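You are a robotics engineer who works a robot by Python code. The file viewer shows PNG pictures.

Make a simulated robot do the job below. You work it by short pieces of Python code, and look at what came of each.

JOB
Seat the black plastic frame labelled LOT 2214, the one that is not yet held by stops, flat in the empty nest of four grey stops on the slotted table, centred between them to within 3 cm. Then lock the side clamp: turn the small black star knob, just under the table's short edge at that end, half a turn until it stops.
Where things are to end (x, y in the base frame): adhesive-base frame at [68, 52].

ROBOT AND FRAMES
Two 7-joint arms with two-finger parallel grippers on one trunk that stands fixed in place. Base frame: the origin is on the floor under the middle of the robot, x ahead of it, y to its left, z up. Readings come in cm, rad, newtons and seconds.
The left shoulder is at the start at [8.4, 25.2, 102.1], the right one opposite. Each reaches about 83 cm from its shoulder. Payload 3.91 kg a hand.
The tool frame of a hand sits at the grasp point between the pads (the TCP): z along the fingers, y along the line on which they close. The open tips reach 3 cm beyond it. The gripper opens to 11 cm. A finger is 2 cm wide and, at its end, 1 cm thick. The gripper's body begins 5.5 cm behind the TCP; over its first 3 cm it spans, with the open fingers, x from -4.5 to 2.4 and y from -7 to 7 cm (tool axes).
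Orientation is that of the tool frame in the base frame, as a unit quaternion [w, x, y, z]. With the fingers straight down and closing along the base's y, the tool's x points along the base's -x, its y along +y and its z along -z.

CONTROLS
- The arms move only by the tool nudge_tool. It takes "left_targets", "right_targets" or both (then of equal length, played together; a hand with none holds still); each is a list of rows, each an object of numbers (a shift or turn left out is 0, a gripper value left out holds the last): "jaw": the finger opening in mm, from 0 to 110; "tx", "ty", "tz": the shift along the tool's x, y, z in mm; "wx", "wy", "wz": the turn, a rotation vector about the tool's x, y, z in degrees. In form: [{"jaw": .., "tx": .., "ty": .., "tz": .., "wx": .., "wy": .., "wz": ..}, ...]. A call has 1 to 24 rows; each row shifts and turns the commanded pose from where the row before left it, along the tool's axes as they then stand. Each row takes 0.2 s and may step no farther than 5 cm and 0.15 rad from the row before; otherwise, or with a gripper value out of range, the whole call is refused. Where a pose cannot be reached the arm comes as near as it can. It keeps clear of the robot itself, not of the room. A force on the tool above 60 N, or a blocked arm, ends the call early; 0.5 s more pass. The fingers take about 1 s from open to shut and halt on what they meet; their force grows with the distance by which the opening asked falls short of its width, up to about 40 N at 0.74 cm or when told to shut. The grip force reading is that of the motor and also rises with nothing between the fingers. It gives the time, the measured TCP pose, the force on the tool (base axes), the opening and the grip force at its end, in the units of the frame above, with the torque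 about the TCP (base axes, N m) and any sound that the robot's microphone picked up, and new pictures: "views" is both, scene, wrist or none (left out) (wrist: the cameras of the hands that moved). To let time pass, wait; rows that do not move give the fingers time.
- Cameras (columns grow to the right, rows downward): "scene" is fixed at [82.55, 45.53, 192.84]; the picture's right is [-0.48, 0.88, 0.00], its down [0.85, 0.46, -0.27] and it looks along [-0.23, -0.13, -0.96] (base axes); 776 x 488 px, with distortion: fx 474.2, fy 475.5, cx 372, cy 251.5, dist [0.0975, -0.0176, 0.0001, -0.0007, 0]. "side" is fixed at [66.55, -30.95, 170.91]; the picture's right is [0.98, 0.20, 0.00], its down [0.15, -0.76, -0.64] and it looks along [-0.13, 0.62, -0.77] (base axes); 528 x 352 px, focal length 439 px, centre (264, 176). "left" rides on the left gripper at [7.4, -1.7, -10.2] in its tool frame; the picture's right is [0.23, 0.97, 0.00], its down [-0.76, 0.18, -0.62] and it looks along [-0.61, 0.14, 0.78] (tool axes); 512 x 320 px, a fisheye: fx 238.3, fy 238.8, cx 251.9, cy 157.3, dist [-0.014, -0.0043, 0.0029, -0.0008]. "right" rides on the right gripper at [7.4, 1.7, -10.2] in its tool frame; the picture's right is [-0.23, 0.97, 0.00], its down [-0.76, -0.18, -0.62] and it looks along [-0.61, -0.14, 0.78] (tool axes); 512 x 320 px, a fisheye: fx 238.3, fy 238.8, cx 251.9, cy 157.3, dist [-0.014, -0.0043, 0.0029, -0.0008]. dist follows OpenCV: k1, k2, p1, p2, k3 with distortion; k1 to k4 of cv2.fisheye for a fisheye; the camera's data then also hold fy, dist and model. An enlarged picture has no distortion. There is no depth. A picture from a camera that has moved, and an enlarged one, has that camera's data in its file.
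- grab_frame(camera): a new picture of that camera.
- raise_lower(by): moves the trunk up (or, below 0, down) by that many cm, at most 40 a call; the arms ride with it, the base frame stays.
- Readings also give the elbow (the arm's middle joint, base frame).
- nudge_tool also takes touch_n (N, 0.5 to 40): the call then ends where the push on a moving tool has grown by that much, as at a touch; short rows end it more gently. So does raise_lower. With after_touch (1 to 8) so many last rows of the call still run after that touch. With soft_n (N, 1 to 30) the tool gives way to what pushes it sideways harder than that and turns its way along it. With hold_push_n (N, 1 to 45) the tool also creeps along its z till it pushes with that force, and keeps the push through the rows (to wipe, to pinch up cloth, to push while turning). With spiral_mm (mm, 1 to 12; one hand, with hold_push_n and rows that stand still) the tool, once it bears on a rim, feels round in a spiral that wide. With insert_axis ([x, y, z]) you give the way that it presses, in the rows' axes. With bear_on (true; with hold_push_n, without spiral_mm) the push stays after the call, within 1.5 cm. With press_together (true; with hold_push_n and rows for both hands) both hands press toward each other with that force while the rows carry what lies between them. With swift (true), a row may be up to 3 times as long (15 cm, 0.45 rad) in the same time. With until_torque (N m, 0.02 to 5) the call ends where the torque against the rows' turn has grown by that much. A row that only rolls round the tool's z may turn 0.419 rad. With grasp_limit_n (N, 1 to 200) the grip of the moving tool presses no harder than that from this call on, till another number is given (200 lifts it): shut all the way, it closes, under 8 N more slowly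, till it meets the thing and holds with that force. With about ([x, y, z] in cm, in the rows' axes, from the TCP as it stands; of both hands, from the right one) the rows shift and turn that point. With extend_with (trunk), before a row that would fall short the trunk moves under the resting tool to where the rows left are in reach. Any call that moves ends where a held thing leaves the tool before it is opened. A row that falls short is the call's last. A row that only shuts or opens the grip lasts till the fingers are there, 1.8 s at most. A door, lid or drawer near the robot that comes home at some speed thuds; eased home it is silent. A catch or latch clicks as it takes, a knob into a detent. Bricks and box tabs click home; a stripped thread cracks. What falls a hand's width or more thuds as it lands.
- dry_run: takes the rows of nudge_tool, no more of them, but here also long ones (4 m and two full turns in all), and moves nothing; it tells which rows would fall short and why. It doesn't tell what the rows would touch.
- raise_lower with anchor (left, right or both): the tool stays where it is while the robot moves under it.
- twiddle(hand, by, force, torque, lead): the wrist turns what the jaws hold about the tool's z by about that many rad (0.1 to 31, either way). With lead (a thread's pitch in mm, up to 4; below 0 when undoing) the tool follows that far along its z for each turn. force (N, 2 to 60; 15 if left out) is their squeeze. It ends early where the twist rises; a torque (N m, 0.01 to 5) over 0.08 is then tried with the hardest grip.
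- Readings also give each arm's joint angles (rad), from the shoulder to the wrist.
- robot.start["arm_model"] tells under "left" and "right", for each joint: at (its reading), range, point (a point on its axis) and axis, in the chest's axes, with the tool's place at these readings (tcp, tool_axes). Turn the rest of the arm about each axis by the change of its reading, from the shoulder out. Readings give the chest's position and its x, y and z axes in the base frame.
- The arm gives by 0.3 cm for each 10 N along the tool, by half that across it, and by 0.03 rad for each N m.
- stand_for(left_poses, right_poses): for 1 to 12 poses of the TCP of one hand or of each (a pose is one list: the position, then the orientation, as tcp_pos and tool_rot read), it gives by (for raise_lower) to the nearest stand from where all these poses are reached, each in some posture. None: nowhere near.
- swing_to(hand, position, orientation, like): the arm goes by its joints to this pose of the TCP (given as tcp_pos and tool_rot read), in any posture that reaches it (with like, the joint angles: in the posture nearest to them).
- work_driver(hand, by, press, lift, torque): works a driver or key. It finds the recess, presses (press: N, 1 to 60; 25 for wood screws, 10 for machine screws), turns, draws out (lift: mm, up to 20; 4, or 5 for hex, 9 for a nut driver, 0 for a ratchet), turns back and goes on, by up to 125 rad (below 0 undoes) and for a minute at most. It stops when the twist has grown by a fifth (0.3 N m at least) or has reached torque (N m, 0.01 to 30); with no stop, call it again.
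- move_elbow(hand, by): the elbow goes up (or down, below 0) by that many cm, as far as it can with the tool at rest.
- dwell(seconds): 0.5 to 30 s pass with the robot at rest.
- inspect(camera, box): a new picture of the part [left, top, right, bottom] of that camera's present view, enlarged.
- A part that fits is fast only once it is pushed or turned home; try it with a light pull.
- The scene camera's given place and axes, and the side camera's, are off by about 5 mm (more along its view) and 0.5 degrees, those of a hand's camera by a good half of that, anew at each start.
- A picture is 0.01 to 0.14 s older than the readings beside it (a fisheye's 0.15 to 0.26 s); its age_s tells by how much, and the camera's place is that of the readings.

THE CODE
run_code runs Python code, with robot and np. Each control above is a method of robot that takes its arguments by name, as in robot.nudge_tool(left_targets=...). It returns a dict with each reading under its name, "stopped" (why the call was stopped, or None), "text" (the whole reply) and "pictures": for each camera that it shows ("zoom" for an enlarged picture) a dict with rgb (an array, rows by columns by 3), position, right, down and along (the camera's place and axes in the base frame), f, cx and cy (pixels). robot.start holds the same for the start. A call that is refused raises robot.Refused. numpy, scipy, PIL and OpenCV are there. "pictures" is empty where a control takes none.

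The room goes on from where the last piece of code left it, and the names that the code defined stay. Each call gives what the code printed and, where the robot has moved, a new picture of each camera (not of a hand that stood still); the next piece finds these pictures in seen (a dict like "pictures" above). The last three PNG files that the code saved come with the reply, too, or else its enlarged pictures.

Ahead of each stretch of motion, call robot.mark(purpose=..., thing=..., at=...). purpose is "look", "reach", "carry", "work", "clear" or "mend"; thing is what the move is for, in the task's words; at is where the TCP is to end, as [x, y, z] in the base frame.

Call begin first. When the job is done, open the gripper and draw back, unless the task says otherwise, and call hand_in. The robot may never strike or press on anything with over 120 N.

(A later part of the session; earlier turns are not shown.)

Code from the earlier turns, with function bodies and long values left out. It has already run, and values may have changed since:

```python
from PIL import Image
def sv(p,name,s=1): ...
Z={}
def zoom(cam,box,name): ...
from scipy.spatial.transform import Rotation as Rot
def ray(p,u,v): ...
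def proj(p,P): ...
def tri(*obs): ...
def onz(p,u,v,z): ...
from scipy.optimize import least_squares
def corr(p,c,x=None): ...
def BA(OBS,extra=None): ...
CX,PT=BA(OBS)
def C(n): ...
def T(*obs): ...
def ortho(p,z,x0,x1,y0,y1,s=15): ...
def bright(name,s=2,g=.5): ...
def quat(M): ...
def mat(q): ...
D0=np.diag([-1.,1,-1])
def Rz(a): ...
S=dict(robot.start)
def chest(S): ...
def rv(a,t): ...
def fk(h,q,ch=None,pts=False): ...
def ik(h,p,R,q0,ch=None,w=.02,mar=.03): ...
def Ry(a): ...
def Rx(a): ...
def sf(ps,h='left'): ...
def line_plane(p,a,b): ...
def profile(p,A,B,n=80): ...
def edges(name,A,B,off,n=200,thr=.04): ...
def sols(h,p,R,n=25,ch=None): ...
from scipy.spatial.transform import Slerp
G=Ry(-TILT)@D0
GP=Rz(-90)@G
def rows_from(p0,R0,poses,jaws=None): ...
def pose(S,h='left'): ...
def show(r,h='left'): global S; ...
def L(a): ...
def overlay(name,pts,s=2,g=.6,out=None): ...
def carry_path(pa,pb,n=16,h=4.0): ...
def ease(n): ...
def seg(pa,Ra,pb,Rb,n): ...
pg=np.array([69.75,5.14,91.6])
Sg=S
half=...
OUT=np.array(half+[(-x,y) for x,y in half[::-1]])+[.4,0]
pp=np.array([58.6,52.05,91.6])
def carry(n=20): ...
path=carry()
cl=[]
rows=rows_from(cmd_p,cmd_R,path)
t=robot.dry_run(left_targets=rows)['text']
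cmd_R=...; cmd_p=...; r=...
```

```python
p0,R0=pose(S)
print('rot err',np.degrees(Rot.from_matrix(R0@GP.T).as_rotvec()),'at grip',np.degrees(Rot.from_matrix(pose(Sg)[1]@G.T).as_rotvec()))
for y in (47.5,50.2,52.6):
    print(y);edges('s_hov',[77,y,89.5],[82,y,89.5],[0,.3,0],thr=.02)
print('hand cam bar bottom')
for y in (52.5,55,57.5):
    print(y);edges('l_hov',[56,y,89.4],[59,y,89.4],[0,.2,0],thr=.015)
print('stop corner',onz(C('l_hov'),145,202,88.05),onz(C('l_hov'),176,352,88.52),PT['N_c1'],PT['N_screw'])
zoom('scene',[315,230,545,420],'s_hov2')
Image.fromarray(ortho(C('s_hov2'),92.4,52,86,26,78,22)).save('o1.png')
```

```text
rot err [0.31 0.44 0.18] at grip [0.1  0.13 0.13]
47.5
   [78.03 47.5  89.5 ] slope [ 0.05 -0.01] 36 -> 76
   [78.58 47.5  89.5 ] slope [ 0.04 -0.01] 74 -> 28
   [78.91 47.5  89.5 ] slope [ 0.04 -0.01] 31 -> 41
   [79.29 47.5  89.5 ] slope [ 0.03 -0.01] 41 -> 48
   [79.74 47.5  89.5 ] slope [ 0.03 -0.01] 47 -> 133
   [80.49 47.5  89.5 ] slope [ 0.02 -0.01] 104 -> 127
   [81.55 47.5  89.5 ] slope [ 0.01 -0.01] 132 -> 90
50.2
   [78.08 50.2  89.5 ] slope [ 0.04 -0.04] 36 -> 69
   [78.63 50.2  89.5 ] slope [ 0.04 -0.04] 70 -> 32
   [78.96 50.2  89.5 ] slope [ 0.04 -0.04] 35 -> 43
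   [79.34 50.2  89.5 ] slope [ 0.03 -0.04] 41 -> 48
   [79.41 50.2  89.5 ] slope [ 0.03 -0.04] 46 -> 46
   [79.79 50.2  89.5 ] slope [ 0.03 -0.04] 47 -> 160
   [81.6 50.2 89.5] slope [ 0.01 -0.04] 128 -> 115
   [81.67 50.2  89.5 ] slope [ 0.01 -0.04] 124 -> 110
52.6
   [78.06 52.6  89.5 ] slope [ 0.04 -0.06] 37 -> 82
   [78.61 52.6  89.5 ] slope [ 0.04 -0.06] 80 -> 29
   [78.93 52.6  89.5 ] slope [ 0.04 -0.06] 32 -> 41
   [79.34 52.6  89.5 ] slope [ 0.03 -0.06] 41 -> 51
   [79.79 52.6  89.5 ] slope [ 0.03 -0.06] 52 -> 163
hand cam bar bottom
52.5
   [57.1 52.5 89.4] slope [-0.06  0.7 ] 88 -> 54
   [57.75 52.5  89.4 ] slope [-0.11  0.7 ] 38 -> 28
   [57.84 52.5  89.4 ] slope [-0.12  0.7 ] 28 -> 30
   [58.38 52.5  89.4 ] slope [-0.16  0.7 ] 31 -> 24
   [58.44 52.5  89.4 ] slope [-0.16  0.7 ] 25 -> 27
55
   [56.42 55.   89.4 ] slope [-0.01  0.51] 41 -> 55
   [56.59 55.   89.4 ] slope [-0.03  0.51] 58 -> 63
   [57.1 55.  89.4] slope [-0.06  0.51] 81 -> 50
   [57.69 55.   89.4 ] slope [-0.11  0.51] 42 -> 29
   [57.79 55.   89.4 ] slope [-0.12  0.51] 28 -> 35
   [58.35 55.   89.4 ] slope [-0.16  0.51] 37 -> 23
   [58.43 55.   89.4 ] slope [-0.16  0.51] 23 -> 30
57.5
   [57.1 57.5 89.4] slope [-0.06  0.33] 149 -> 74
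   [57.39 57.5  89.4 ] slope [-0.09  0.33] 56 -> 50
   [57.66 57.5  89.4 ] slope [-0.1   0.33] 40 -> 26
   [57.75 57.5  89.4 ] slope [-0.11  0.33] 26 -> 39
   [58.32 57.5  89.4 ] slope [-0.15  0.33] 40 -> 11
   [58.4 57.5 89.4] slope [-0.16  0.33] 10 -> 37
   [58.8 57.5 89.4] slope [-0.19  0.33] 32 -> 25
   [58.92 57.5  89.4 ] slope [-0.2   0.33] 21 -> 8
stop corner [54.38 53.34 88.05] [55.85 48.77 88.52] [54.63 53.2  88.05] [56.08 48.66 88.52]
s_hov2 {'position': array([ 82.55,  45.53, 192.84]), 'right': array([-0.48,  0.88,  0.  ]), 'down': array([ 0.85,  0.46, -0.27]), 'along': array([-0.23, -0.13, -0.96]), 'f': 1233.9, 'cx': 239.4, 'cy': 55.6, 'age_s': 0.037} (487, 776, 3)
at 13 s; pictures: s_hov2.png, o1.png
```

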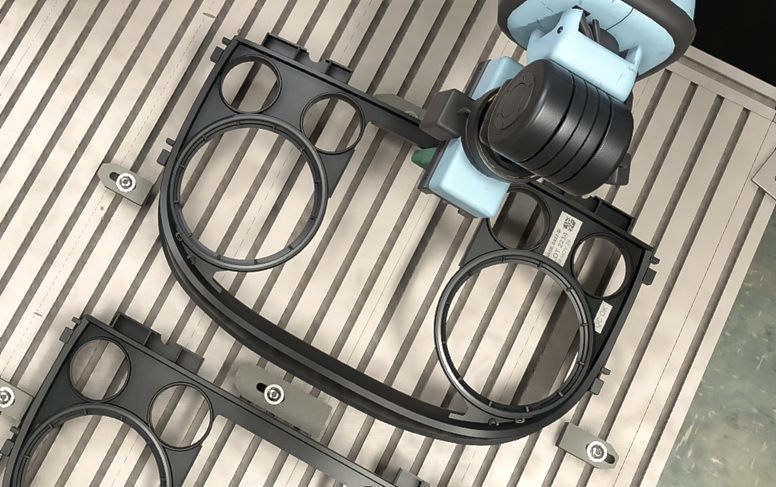

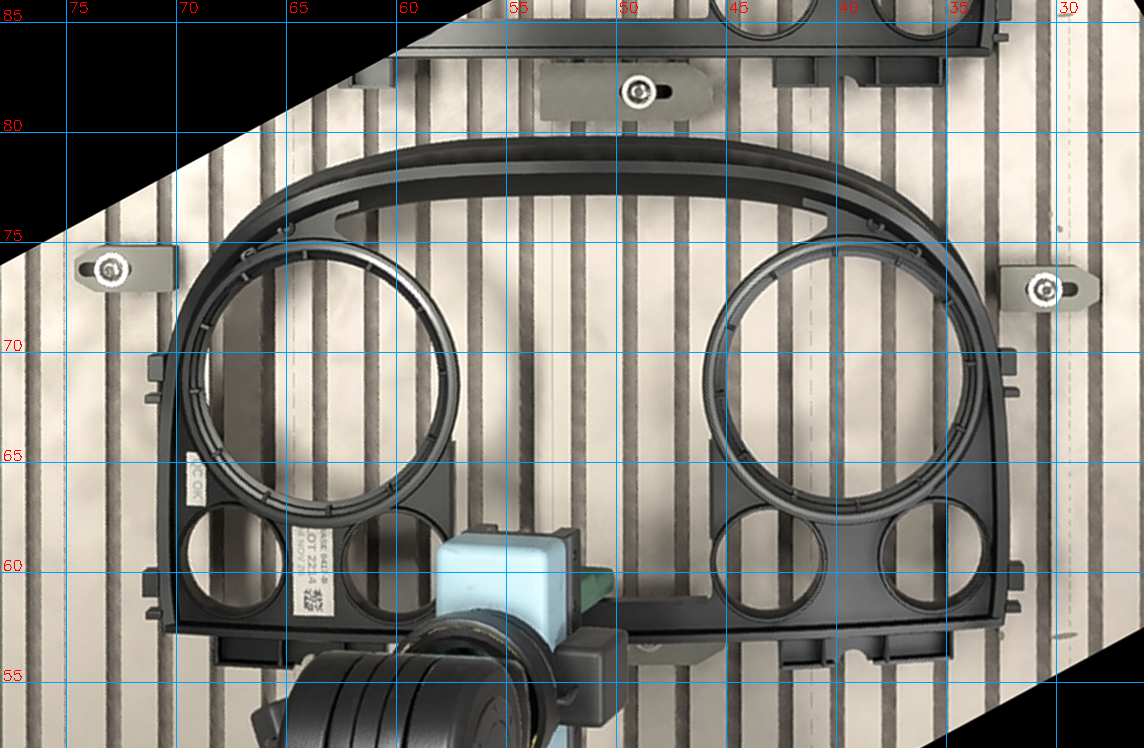

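```python
p0,R0=pose(S)
R1=Rot.from_rotvec(np.radians([-.2,-.4,-.35])).as_matrix()@R0
d=np.array([.39,.22,0])
path=[(p0+d*.6+[0,0,-.15],Slerp([0,1],Rot.from_matrix([R0,R1]))(.6).as_matrix()),(p0+d+[0,0,-.5],R1)]+[(p0+d+[0,0,-z],R1) for z in (.95,1.4,1.85,2.3,2.75,3.1,3.35,3.55,3.7,3.8)]
robot.mark(purpose='carry',thing='black plastic frame labelled LOT 2214',at=L(p0+d+[0,0,-3.45]))
r=robot.nudge_tool(left_targets=rows_from(p0,R0,path),touch_n=5,views='wrist');show(r)
zoom('scene',[315,230,545,420],'s_set');zoom('side',[265,130,405,230],'d_set');zoom('left',[170,0,340,170],'l_set')
```

```text
stopped: stopped in row 12 (left hand): the force on the tool changed by as much as was asked; the commanded pose now lies on the row's line, as far along as the tool got
clock: 16.1
left_tcp_pos: [58.76, 52.17, 91.75]
left_tool_rot: [0.1, 0.702, 0.699, -0.097]
left_contact_force: [-0.1, -1.0, -2.4]
left_torque: [0.1, 0.22, 0.0]
left_finger_gap: 1.87
left_grasp_force: 39.8
left_joint angles: [2.285, 0.997, -1.478, 0.901, 1.789, -1.768, -1.62]
left_elbow: [28.86, 51.63, 104.55]
right_tcp_pos: [43.18, 0.6, 115.23]
right_tool_rot: [0.0, 0.0, 1.0, 0.0]
right_contact_force: [-0.1, -0.2, 1.2]
right_torque: [-0.02, -0.05, 0.02]
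right_finger_gap: 11.02
right_grasp_force: 0.1
right_joint angles: [2.71, 0.106, -1.257, 1.335, 2.053, -2.011, 1.424]
right_elbow: [36.53, -25.84, 120.17]
left joints allow a turn about the tool's z of: [1.396, -4.538]
trunk travel left (down, up): [-28.1, 23.3]
chest position: [6.76, -0.07, 103.18]
chest axes: [[0.8232, 0.0, -0.5678], [0.0, 1.0, -0.0001], [0.5678, 0.0, 0.8232]]
stopped in row 12 (left hand): the force on the tool changed by as much as was asked; the commanded pose now lies on the row's line, as far along as the tool got
s_set {'position': array([ 82.55,  45.53, 192.84]), 'right': array([-0.48,  0.88,  0.  ]), 'down': array([ 0.85,  0.46, -0.27]), 'along': array([-0.23, -0.13, -0.96]), 'f': 1233.9, 'cx': 239.4, 'cy': 55.6, 'age_s': 0.076} (487, 776, 3)
d_set {'position': array([ 66.55, -30.95, 170.91]), 'right': array([0.98, 0.2 , 0.  ]), 'down': array([ 0.15, -0.76, -0.64]), 'along': array([-0.13,  0.62, -0.77]), 'f': 1546.1, 'cx': 14.1, 'cy': 161.9, 'age_s': 0.09} (352, 528, 3)
l_set {'position': array([56.9 , 62.27, 99.41]), 'right': array([ 0.97,  0.21, -0.06]), 'down': array([ 0.17, -0.56,  0.81]), 'along': array([ 0.14, -0.8 , -0.58]), 'f': 570.1, 'cx': 245.3, 'cy': 477.3, 'age_s': 0.185} (512, 512, 3)
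at 16 s; pictures: scene, left, side, s_set.png, d_set.png, l_set.png
```

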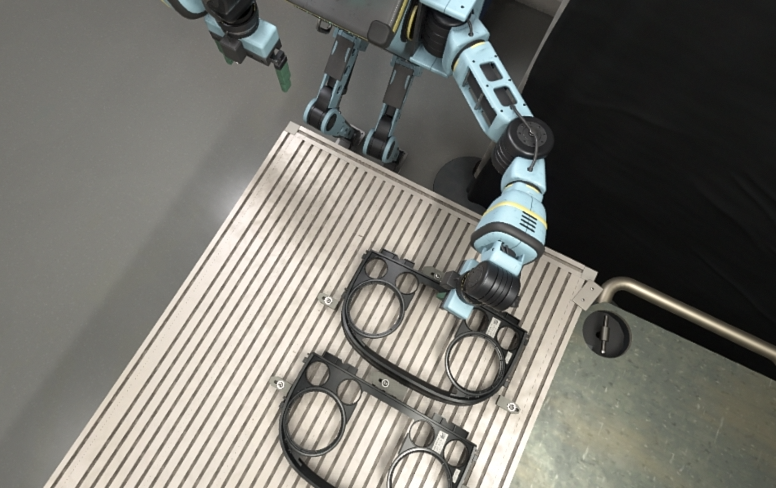

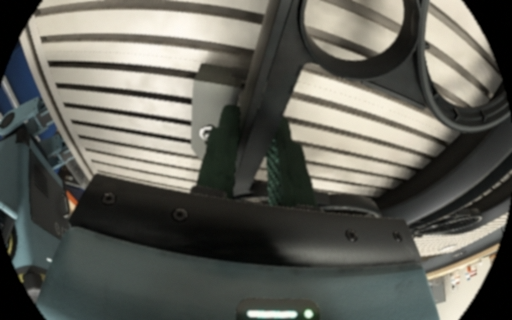

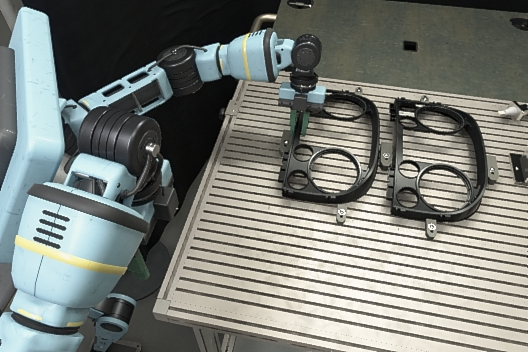

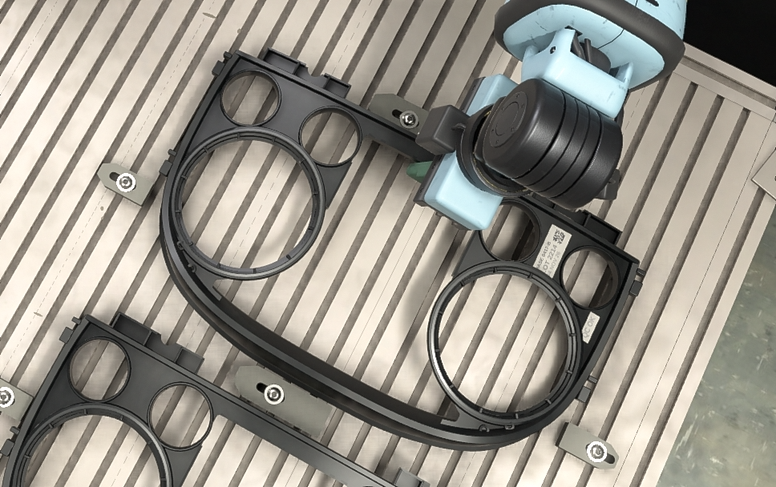

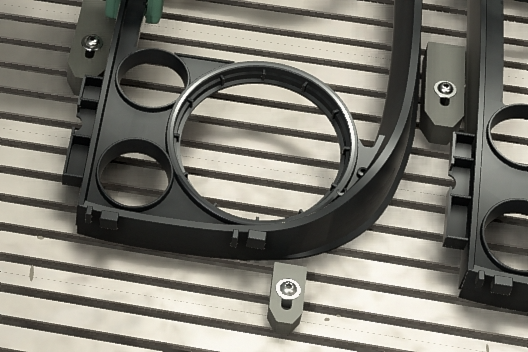

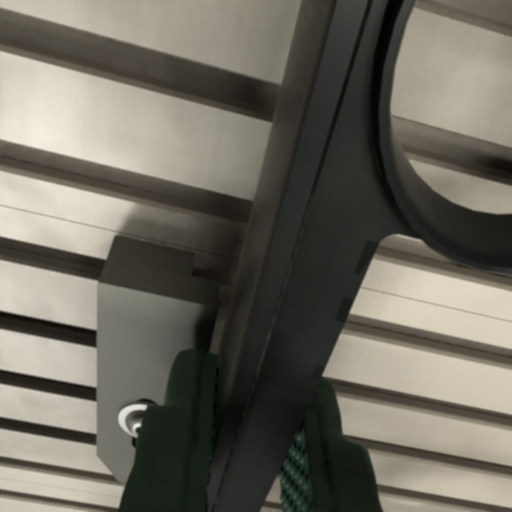

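```python
print('knob',T(('s_knob',371,188),('d_knob',210,203),('l_knob',251,246)))
tang=[('l_knob',208,234),('l_knob',294,250),('d_knob',217,159),('d_knob',210,247),('s_knob',319,172),('s_knob',420,205)]
def f(x):
    r=[]
    for n,u,v in tang:
        o,d=ray(C(n),u,v);d=d[1:]/np.linalg.norm(d[1:]);w=x[:2]-o[1:]
        r.append(abs(w[0]*d[1]-w[1]*d[0])-x[2])
    return r
s=least_squares(f,[60.7,84,1.9]);print(s.x,s.fun)
ky,kz,kr=s.x
print('front',onz(C('d_knob'),189,207,kz-kr),onz(C('s_knob'),378,163,kz+kr),onz(C('s_knob'),364,194,kz+kr),onz(C('l_knob'),252,268,kz+kr))
circ=lambda x,r:[[x,ky+r*np.cos(a),kz+r*np.sin(a)] for a in np.linspace(0,6.28,25)]
for n in ['d_knob','s_knob','l_knob']: overlay(n,circ(34.6,kr)+circ(35.9,kr),g=.45)
```

```text
knob (array([35.53, 60.01, 84.36]), array([0.13, 0.16, 0.14]))
[60.07 84.12  1.75] [-0.07 -0.01  0.03  0.07  0.01 -0.03]
front [34.05 61.45 82.36] [35.14 59.72 85.87] [36.37 59.75 85.87] [36.09 59.76 85.87]
at 16 s; pictures: d_knob.png, s_knob.png, l_knob.png
```

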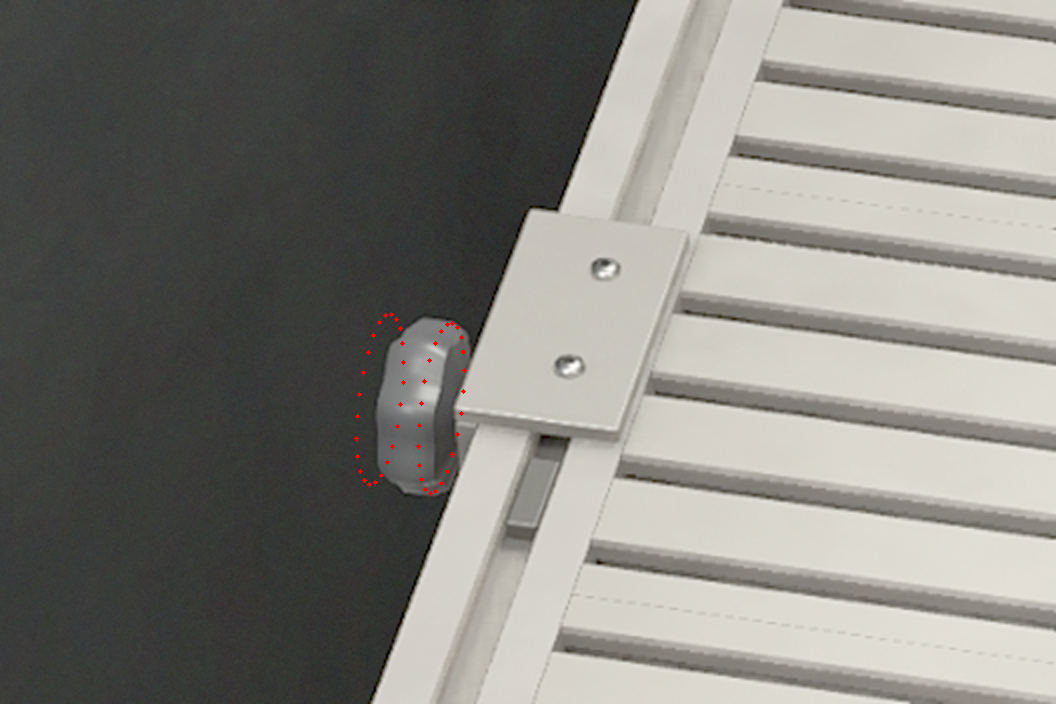

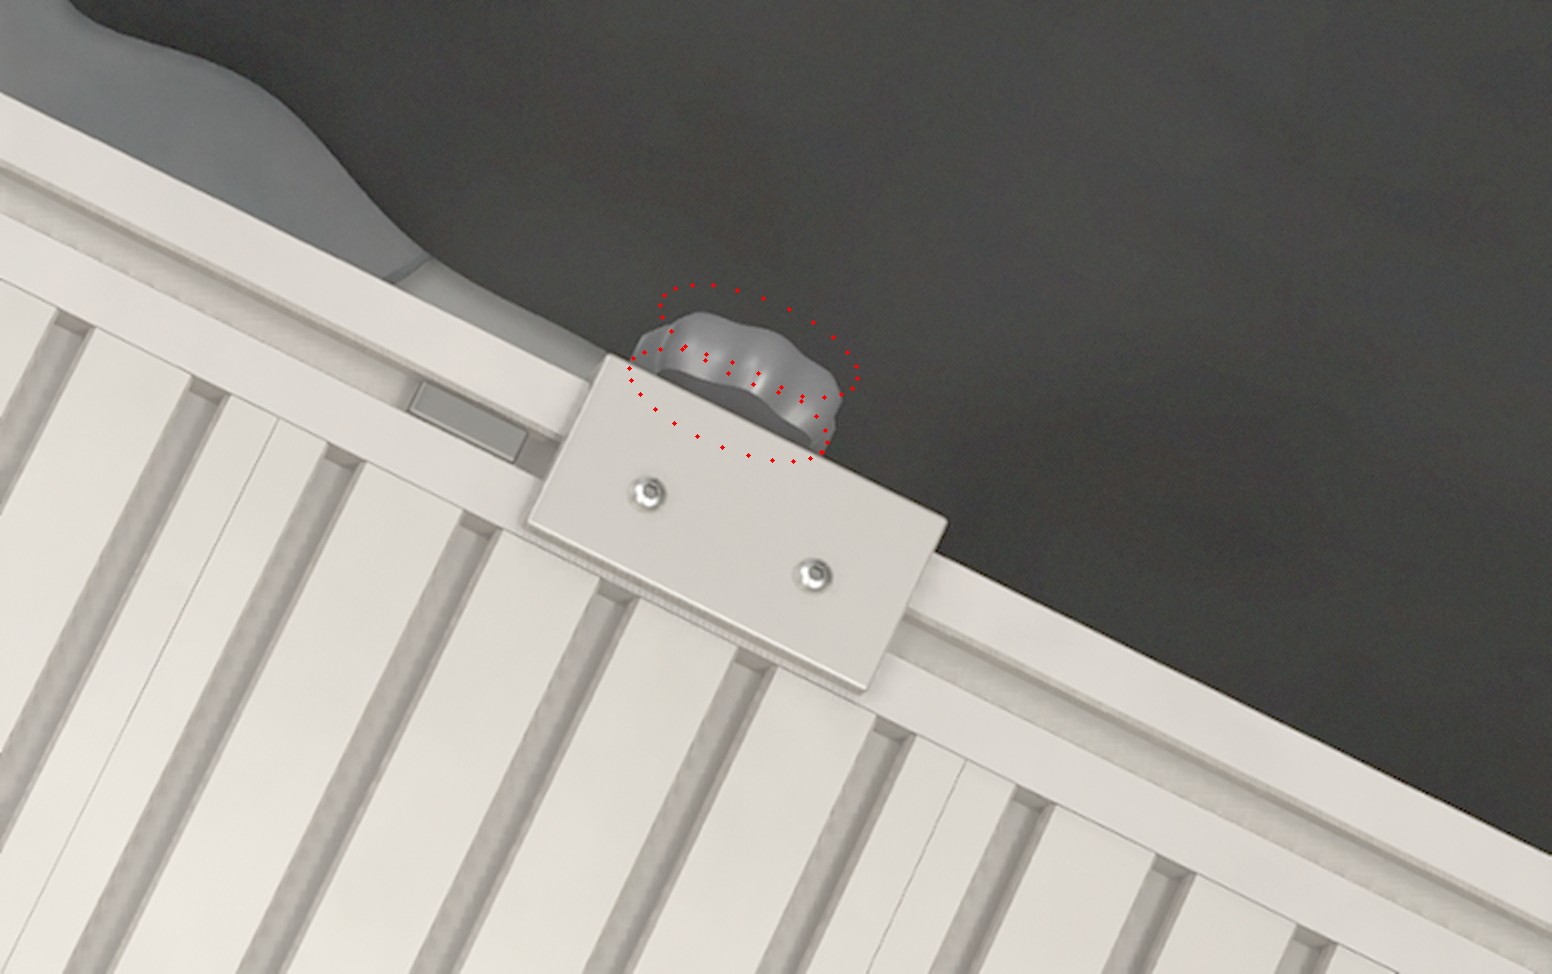

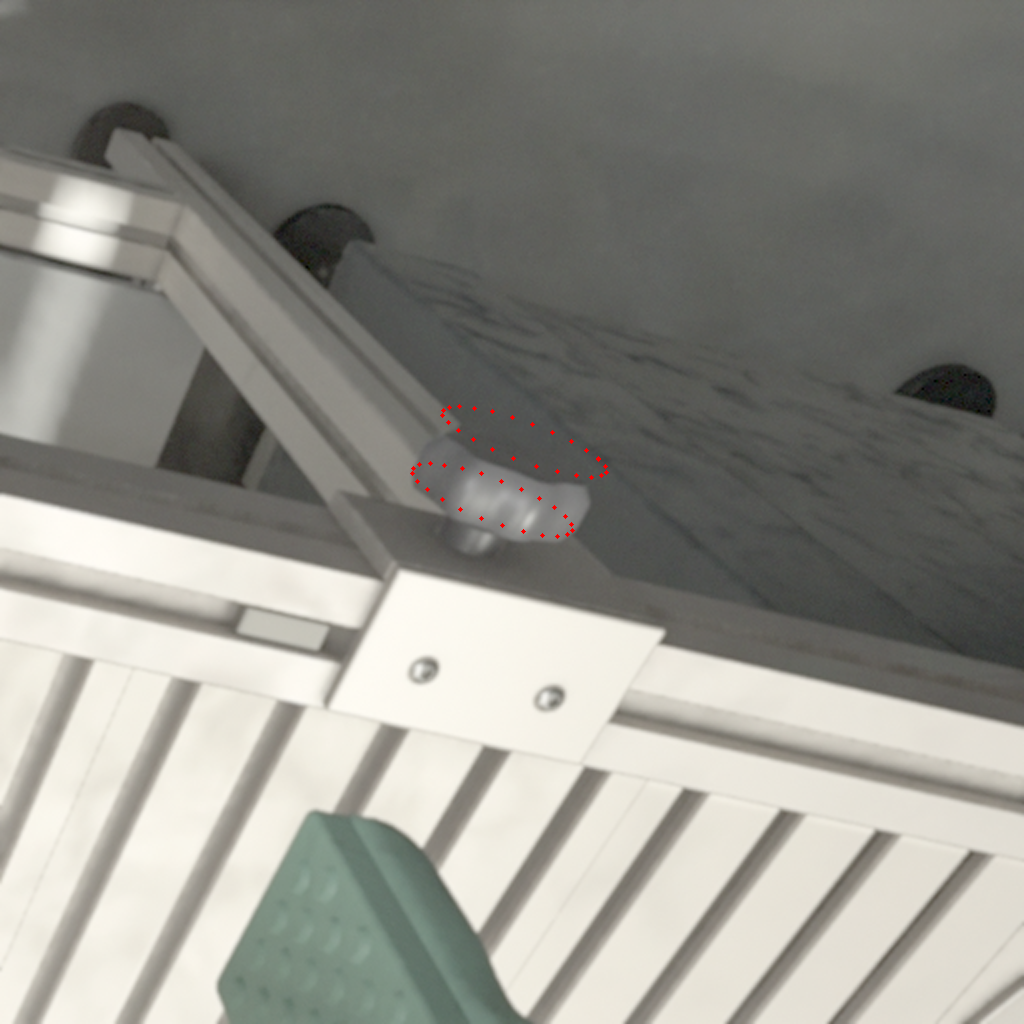

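```python
print('disk',onz(C('scene0'),472,186,1),onz(C('r_nest'),312,45,1))
print('disk2',onz(C('r_nest'),505,62,1))
for uv in [(318,52),(350,48),(400,50),(450,51),(500,50)]: print('r',onz(C('r_nest'),*uv,2),onz(C('r_nest'),*uv,10))
for uv in [(470,195),(500,222)]: print('s',onz(C('scene0'),*uv,2),onz(C('scene0'),*uv,10))
for uv in [(490,150),(520,95)]: print('s edge',[onz(C('scene0'),*uv,z) for z in (20,40,60,80,100)])
for k in ['scene0','side0','left0']: bright(k,2,.4)
```

```text
disk [-8.87 46.2   1.  ] [-6.29 44.76  1.  ]
disk2 [ 24.64 155.55   1.  ]
r [-3.02 47.84  2.  ] [-0.53 44.9  10.  ]
r [-0.28 65.13  2.  ] [ 2.04 61.07 10.  ]
r [ 6.68 92.67  2.  ] [ 8.54 86.83 10.  ]
r [ 13.36 120.35   2.  ] [ 14.79 112.72  10.  ]
r [ 19.33 147.63   2.  ] [ 20.38 138.24  10.  ]
s [-4.27 47.22  2.  ] [-0.62 47.18 10.  ]
s [ 0.75 63.45  2.  ] [ 4.19 62.73 10.  ]
s edge [array([-16.82,  45.85,  20.  ]), array([-5.27, 45.9 , 40.  ]), array([ 6.27, 45.94, 60.  ]), array([17.82, 45.98, 80.  ]), array([ 29.36,  46.02, 100.  ])]
s edge [array([-44.28,  46.14,  20.  ]), array([-29.55,  46.15,  40.  ]), array([-14.82,  46.16,  60.  ]), array([-0.09, 46.17, 80.  ]), array([ 14.64,  46.17, 100.  ])]
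at 16 s; pictures: scene0_b.png, side0_b.png, left0_b.png
```

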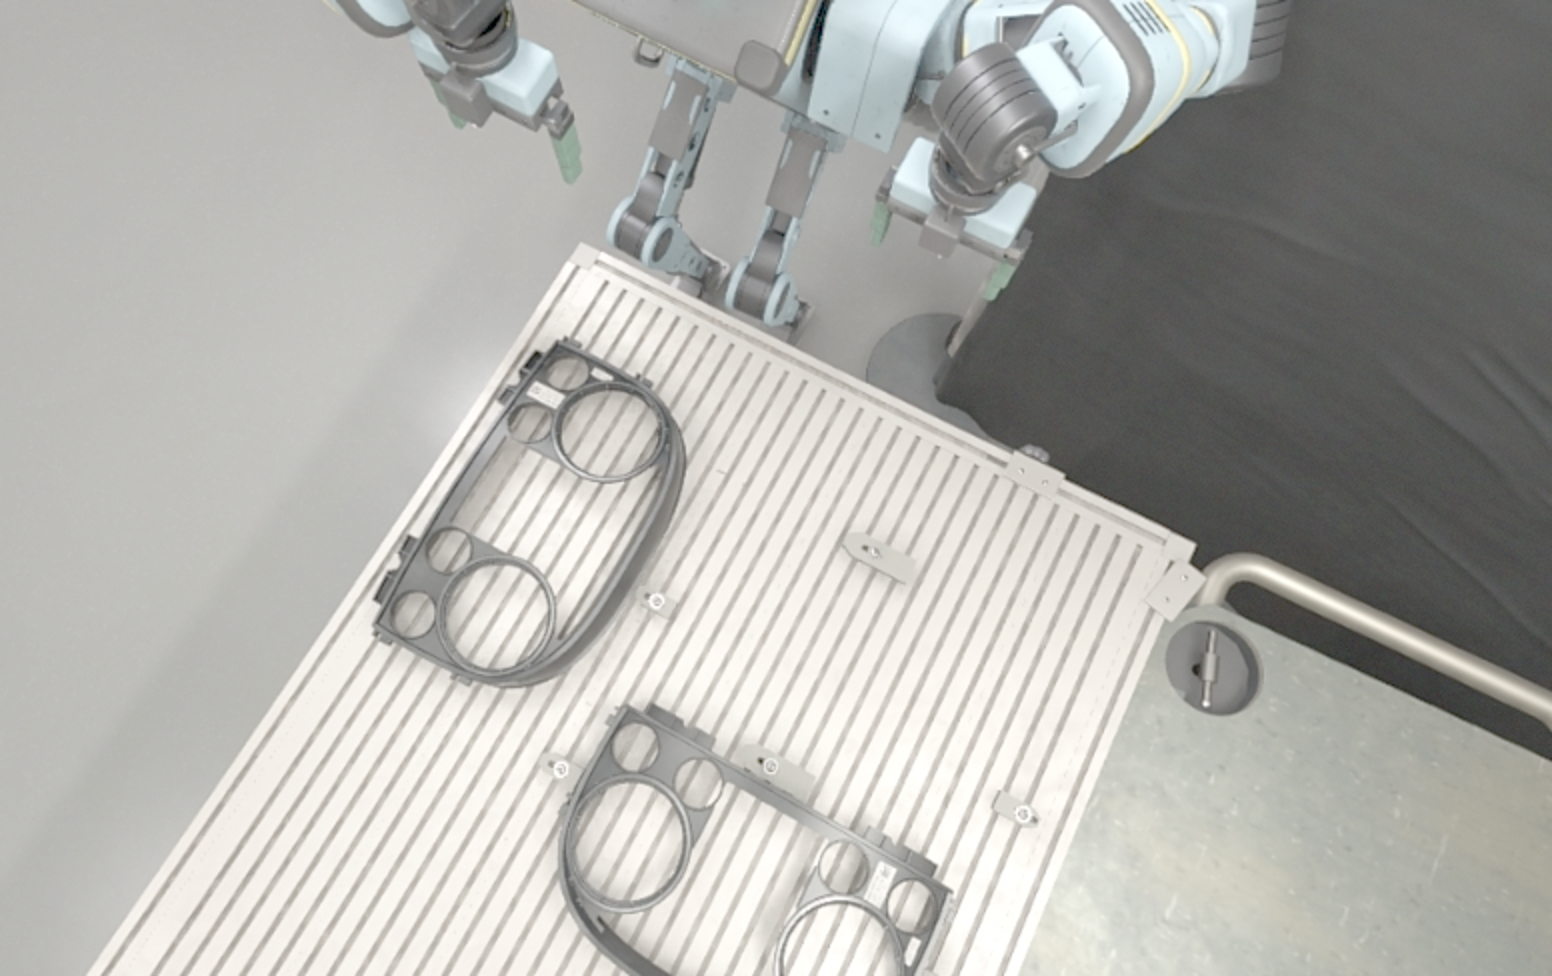

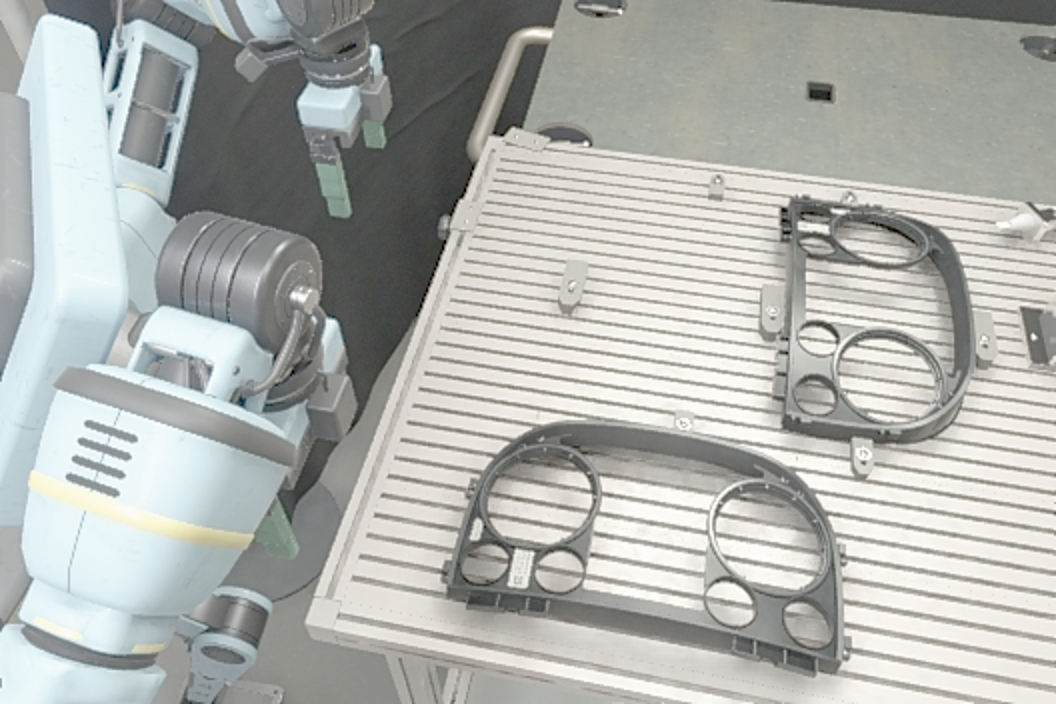

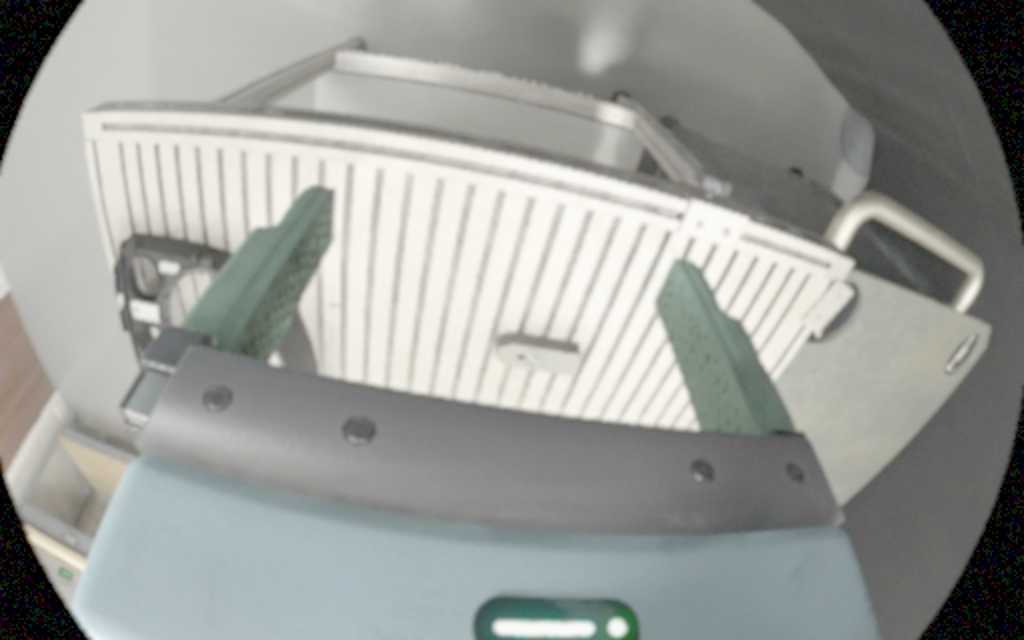

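```python
for uv in [(316,48),(322,28),(331,2),(315,25),(321,2)]:
    o,d=ray(C('r_nest'),*uv);print('edge',o+d*(46.3-o[1])/d[1])
def curt(P):
    P=np.atleast_2d(P);a=np.array([-5,45.]);b=np.array([21,150.]);u=(b-a)/np.linalg.norm(b-a)
    w=P[:,:2]-a;t=w@u;n=w@np.array([u[1],-u[0]])
    return np.where(t>0,n,np.linalg.norm(w,axis=1))
K0=Ry(-90)@D0
print(K0)
pk=np.array([33.55,60.07,84.15])
ss=sols('left',pk,K0,90)
for q in sorted(ss,key=lambda q:fk('left',q,pts=True)[2][3][2]):
    P=fk('left',q,pts=True)[2]
    if q[5]<0 and curt(P[3])[0]>6: print(q,'elb',P[3],curt(P[3]))
for a in (0,90,180,270): print(a,sf([(pk,Rx(a)@K0),(pk-[5,0,0],Rx(a)@K0)]))
```

```text
edge [-4.22 46.3   2.96]
edge [-6.85 46.3   9.85]
edge [-8.91 46.3  18.13]
edge [-12.12  46.3    0.04]
edge [-14.65  46.3    6.8 ]
[[-0.  0.  1.]
 [ 0.  1.  0.]
 [-1.  0. -0.]]
[ 0.35  0.23  1.24  2.    1.65 -1.12 -0.97] elb [ 1.34 35.44 71.05] [11.47]
[ 0.28  0.25  1.21  2.    1.7  -1.04 -0.98] elb [-0.59 36.16 71.81] [9.87]
[ 0.21  0.28  1.17  2.    1.75 -0.96 -1.  ] elb [-2.62 37.04 72.83] [8.31]
[ 1.13  0.14  1.68  2.    1.15 -1.94 -1.11] elb [24.43 32.75 73.73] [31.88]
[ 0.13  0.31  1.14  2.    1.81 -0.88 -1.02] elb [-4.42 37.94 73.97] [7.08]
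[ 1.17  0.15  1.71  2.    1.12 -1.98 -1.13] elb [25.48 32.9  74.39] [32.79]
[-0.2   0.48  1.01  2.    2.22 -0.54 -1.27] elb [-10.89  42.82  81.28] [6.28]
[-0.24  0.51  1.    2.    2.3  -0.5  -1.33] elb [-11.41  43.45  82.34] [6.59]
[-0.27  0.52  0.99  2.    2.35 -0.48 -1.37] elb [-11.7   43.85  83.02] [6.79]
[ 2.72  2.54 -2.18  2.    2.74 -0.39 -1.69] elb [-12.83  46.1   87.02] [7.91]
[ 2.69  2.52 -2.19  2.    2.83 -0.38 -1.77] elb [-12.96  46.55  87.86] [8.11]
[-0.36  2.27 -0.97  2.   -1.12 -1.98 -2.96] elb [ 25.48  52.11 111.9 ] [27.87]
[ 2.78  0.87  2.17  2.   -1.12 -1.98 -2.96] elb [ 25.48  52.11 111.9 ] [27.87]
[ 2.83  0.89  2.16  2.   -1.14 -1.94 -2.97] elb [ 24.61  52.48 112.33] [26.94]
0 by: 0.0
90 by: 0.0
180 by: 0.0
270 by: 0.0
at 16 s; pictures: scene, side
```

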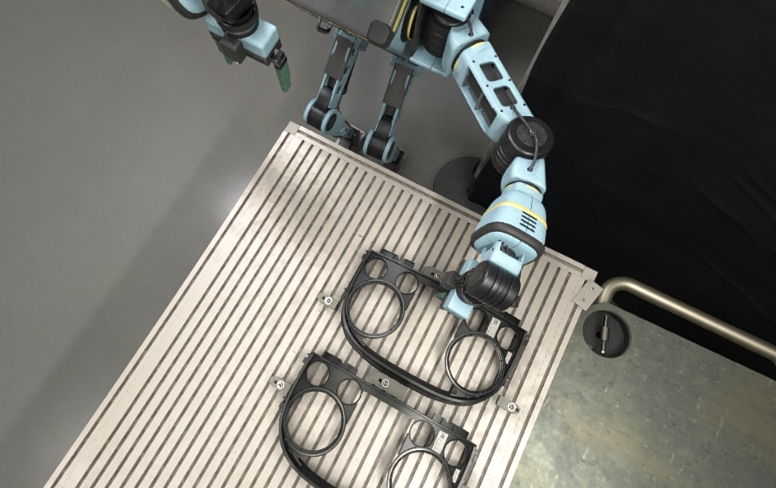

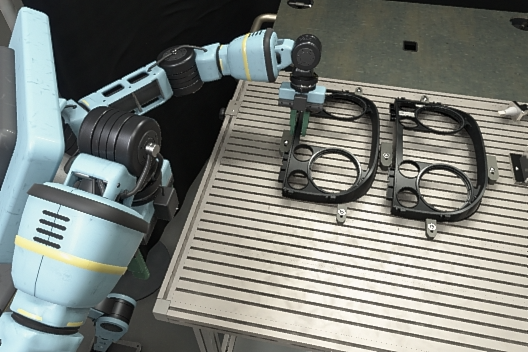

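```python
def boxd(P,lo,hi):
    P=np.atleast_2d(P);return np.linalg.norm(np.maximum(np.maximum(np.array(lo)-P,P-np.array(hi)),0),axis=1)
def envd(P): return np.minimum.reduce([boxd(P,[37,-1,82],[200,80,86.6]),boxd(P,[54,31,86],[110,72,92]),boxd(P,[35,58,82],[37,62,86]),boxd(P,[28,80,0],[150,140,84])])
def clear(q,jaw=5.5):
    p,R,P=fk('left',q,pts=True)
    hand=np.array([[x,y,z] for x in(-1,1) for y in(-jaw/2-1,jaw/2+1) for z in (3,0)]+[[x,y,z] for x in(-4.5,2.4) for y in(-7,7) for z in(-5.5,-10)]+[[9.5,-1.7,-9]])@R.T+p
    arm=np.vstack([np.linspace(P[1],P[3],6),np.linspace(P[3],P[5],6)])
    return p,R,P,envd(hand).min(),envd(arm).min()-7,min(curt(arm).min()-7,curt(hand).min())
def jl(qa,qb,n=11):
    a=fk('left',qa)[0];b=fk('left',qb)[0];d=(b-a)/np.linalg.norm(b-a)
    for t in np.linspace(0,1,n):
        p,R,P,h,ar,c=clear(qa+(qb-qa)*t);e=(p-a)-d*((p-a)@d)
        print('  ',round(t,2),p,R[:,2],'elb',P[3],'hand %.1f arm %.1f curt %.1f dev %.1f'%(h,ar,c,np.linalg.norm(e)))
p0,R0=pose(S);qn=np.array(S['left_joint angles'])
KS=Rx(-100)@K0
for up in ([57,54.5,100],[48,56,102]):
  qu,e=ik('left',np.array(up,float),R0,qn);print('up',up,qu,e)
  for endp in ([28.5,60.07,84.15],[30,60,98]):
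    qk,e=ik('left',np.array(endp),KS,np.array([.8,.15,1.45,2,1.4,-1.55,.7]));print(' end',endp,qk,e)
    jl(qu,qk)
```

```text
up [57, 54.5, 100] [ 2.46  0.95 -1.48  0.75  1.74 -1.95 -1.69] 1.4043681698462964e-05
 end [28.5, 60.07, 84.15] [ 0.7   0.14  1.59  2.02  1.5  -1.64  0.76] 3.7767804906074642e-06
   0.0 [ 57.   54.5 100. ] [ 0.   -0.28 -0.96] elb [ 29.17  50.53 108.4 ] hand 4.9 arm 16.2 curt 16.0 dev 0.0
   0.1 [60.83 45.7  99.63] [ 0.04 -0.37 -0.93] elb [ 31.67  48.83 105.74] hand 4.3 arm 12.9 curt 16.6 dev 8.4
   0.2 [62.58 38.07 99.84] [ 0.08 -0.51 -0.86] elb [ 33.5   47.19 102.28] hand 4.6 arm 9.1 curt 17.0 dev 15.7
   0.3 [ 62.8   32.74 100.69] [ 0.12 -0.66 -0.74] elb [34.51 45.62 98.15] hand 5.8 arm 4.8 curt 17.0 dev 20.7
   0.4 [ 62.08  30.52 101.75] [ 0.18 -0.8  -0.58] elb [34.55 44.11 93.52] hand 7.0 arm 0.3 curt 17.0 dev 22.8
   0.5 [ 60.77  31.67 102.21] [ 0.27 -0.89 -0.38] elb [33.51 42.62 88.6 ] hand 5.7 arm -3.0 curt 17.0 dev 21.8
   0.6 [ 58.68  35.84 101.21] [ 0.41 -0.9  -0.17] elb [31.28 41.07 83.63] hand 4.6 arm -4.8 curt 17.0 dev 18.1
   0.7 [55.13 42.12 98.26] [ 0.59 -0.81  0.01] elb [27.85 39.4  78.91] hand 0.0 arm -4.3 curt 17.0 dev 12.6
   0.8 [49.21 49.2  93.62] [ 0.78 -0.61  0.1 ] elb [23.26 37.51 74.79] hand 0.0 arm -2.9 curt 16.9 dev 7.1
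   0.9 [40.3  55.62 88.36] [ 0.94 -0.33  0.1 ] elb [17.66 35.35 71.6 ] hand 0.0 arm 5.5 curt 15.6 dev 3.1
   1.0 [28.5  60.07 84.15] [1. 0. 0.] elb [11.33 32.87 69.67] hand 3.8 arm 18.4 curt 3.4 dev 0.0
 end [30, 60, 98] [ 0.78  0.42  1.51  2.17  1.45 -1.67  1.2 ] 1.3983904745682251e-05
   0.0 [ 57.   54.5 100. ] [ 0.   -0.28 -0.96] elb [ 29.17  50.53 108.4 ] hand 4.9 arm 16.2 curt 16.0 dev 0.0
   0.1 [60.18 46.91 99.82] [ 0.05 -0.36 -0.93] elb [ 30.98  49.47 105.82] hand 4.6 arm 13.1 curt 16.4 dev 6.8
   0.2 [ 61.59  40.56 100.45] [ 0.11 -0.47 -0.87] elb [ 32.25  48.53 102.7 ] hand 5.3 arm 9.8 curt 16.7 dev 12.7
   0.3 [ 61.62  36.28 101.8 ] [ 0.18 -0.6  -0.78] elb [32.87 47.71 99.12] hand 6.7 arm 6.2 curt 16.9 dev 17.0
   0.4 [ 60.66  34.65 103.45] [ 0.27 -0.71 -0.65] elb [32.74 46.98 95.18] hand 8.2 arm 2.6 curt 17.0 dev 18.9
   0.5 [ 58.89  35.79 104.79] [ 0.38 -0.78 -0.49] elb [31.79 46.3  91.01] hand 9.3 arm -0.2 curt 16.9 dev 18.5
   0.6 [ 56.22  39.39 105.22] [ 0.52 -0.79 -0.32] elb [29.93 45.62 86.77] hand 9.3 arm -0.7 curt 16.7 dev 15.8
   0.7 [ 52.3   44.69 104.42] [ 0.68 -0.72 -0.17] elb [27.14 44.87 82.65] hand 7.8 arm 0.5 curt 16.4 dev 11.5
   0.8 [ 46.69  50.65 102.49] [ 0.83 -0.55 -0.05] elb [23.41 43.98 78.89] hand 8.0 arm 3.8 curt 16.0 dev 6.6
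   0.9 [ 39.19  56.1  100.05] [ 0.95 -0.3   0.  ] elb [18.84 42.89 75.73] hand 7.1 arm 8.9 curt 14.3 dev 2.4
   1.0 [30. 60. 98.] [1. 0. 0.] elb [13.56 41.54 73.39] hand 8.4 arm 16.7 curt 4.9 dev 0.0
up [48, 56, 102] [ 2.69  1.26 -1.69  1.18  1.88 -1.98 -1.54] 3.206235655444951e-05
 end [28.5, 60.07, 84.15] [ 0.7   0.14  1.59  2.02  1.5  -1.64  0.76] 3.7767804906074642e-06
   0.0 [ 48.  56. 102.] [ 0.   -0.28 -0.96] elb [ 20.03  55.84 108.21] hand 7.2 arm 19.4 curt 12.6 dev 0.0
   0.1 [ 52.43  48.44 104.56] [ 0.08 -0.28 -0.96] elb [ 23.84  54.21 107.73] hand 9.7 arm 17.7 curt 14.2 dev 6.8
   0.2 [ 55.12  40.96 106.31] [ 0.16 -0.36 -0.92] elb [ 27.36  52.39 105.8 ] hand 10.8 arm 14.5 curt 15.4 dev 13.7
   0.3 [ 56.16  34.94 107.72] [ 0.22 -0.5  -0.84] elb [ 30.18  50.47 102.51] hand 12.1 arm 10.3 curt 16.1 dev 19.4
   0.4 [ 56.08  31.54 108.89] [ 0.27 -0.66 -0.7 ] elb [31.97 48.49 98.1 ] hand 13.8 arm 5.5 curt 16.7 dev 22.6
   0.5 [ 55.46  31.46 109.37] [ 0.34 -0.8  -0.5 ] elb [32.44 46.44 92.85] hand 14.7 arm 0.7 curt 17.0 dev 22.7
   0.6 [ 54.42  34.72 108.28] [ 0.43 -0.86 -0.27] elb [31.37 44.28 87.13] hand 13.5 arm -1.3 curt 17.0 dev 19.7
   0.7 [ 52.38  40.65 104.81] [ 0.58 -0.81 -0.05] elb [28.63 41.93 81.42] hand 7.2 arm -1.4 curt 17.0 dev 14.4
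   0.8 [48.14 47.95 98.81] [ 0.76 -0.64  0.09] elb [24.22 39.3  76.24] hand 4.1 arm 0.5 curt 16.8 dev 8.6
   0.9 [40.39 54.98 91.23] [ 0.93 -0.35  0.11] elb [18.32 36.29 72.15] hand 0.0 arm 5.6 curt 15.9 dev 4.1
   1.0 [28.5  60.07 84.15] [1. 0. 0.] elb [11.33 32.87 69.67] hand 3.8 arm 18.4 curt 3.4 dev 0.0
 end [30, 60, 98] [ 0.78  0.42  1.51  2.17  1.45 -1.67  1.2 ] 1.3983904745682251e-05
   0.0 [ 48.  56. 102.] [ 0.   -0.28 -0.96] elb [ 20.03  55.84 108.21] hand 7.2 arm 19.4 curt 12.6 dev 0.0
   0.1 [ 51.68  49.39 104.42] [ 0.09 -0.27 -0.96] elb [ 23.03  54.66 107.57] hand 9.5 arm 17.9 curt 13.9 dev 5.8
   0.2 [ 53.87  43.06 106.37] [ 0.18 -0.33 -0.93] elb [ 25.78  53.41 105.85] hand 11.3 arm 15.3 curt 15.1 dev 11.6
   0.3 [ 54.65  38.02 108.13] [ 0.27 -0.44 -0.86] elb [ 28.01  52.17 103.12] hand 12.7 arm 11.8 curt 15.6 dev 16.5
   0.4 [ 54.36  35.12 109.73] [ 0.36 -0.56 -0.75] elb [29.48 50.94 99.48] hand 14.7 arm 7.9 curt 16.0 dev 19.7
   0.5 [ 53.33  34.9  110.89] [ 0.45 -0.67 -0.59] elb [29.96 49.72 95.15] hand 16.0 arm 4.1 curt 16.2 dev 20.5
   0.6 [ 51.71  37.43 111.04] [ 0.55 -0.73 -0.4 ] elb [29.27 48.46 90.34] hand 15.7 arm 1.6 curt 16.2 dev 18.8
   0.7 [ 49.2   42.25 109.67] [ 0.68 -0.7  -0.21] elb [27.28 47.1  85.38] hand 14.0 arm 2.1 curt 16.1 dev 14.7
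   0.8 [ 45.17  48.45 106.62] [ 0.83 -0.56 -0.06] elb [23.94 45.55 80.63] hand 12.3 arm 4.9 curt 15.8 dev 9.3
   0.9 [ 38.9   54.81 102.36] [ 0.95 -0.32  0.01] elb [19.31 43.72 76.5 ] hand 9.1 arm 9.4 curt 14.3 dev 3.8
   1.0 [30. 60. 98.] [1. 0. 0.] elb [13.56 41.54 73.39] hand 8.4 arm 16.7 curt 4.9 dev 0.0
at 16 s; pictures: none, as the robot has not moved
```

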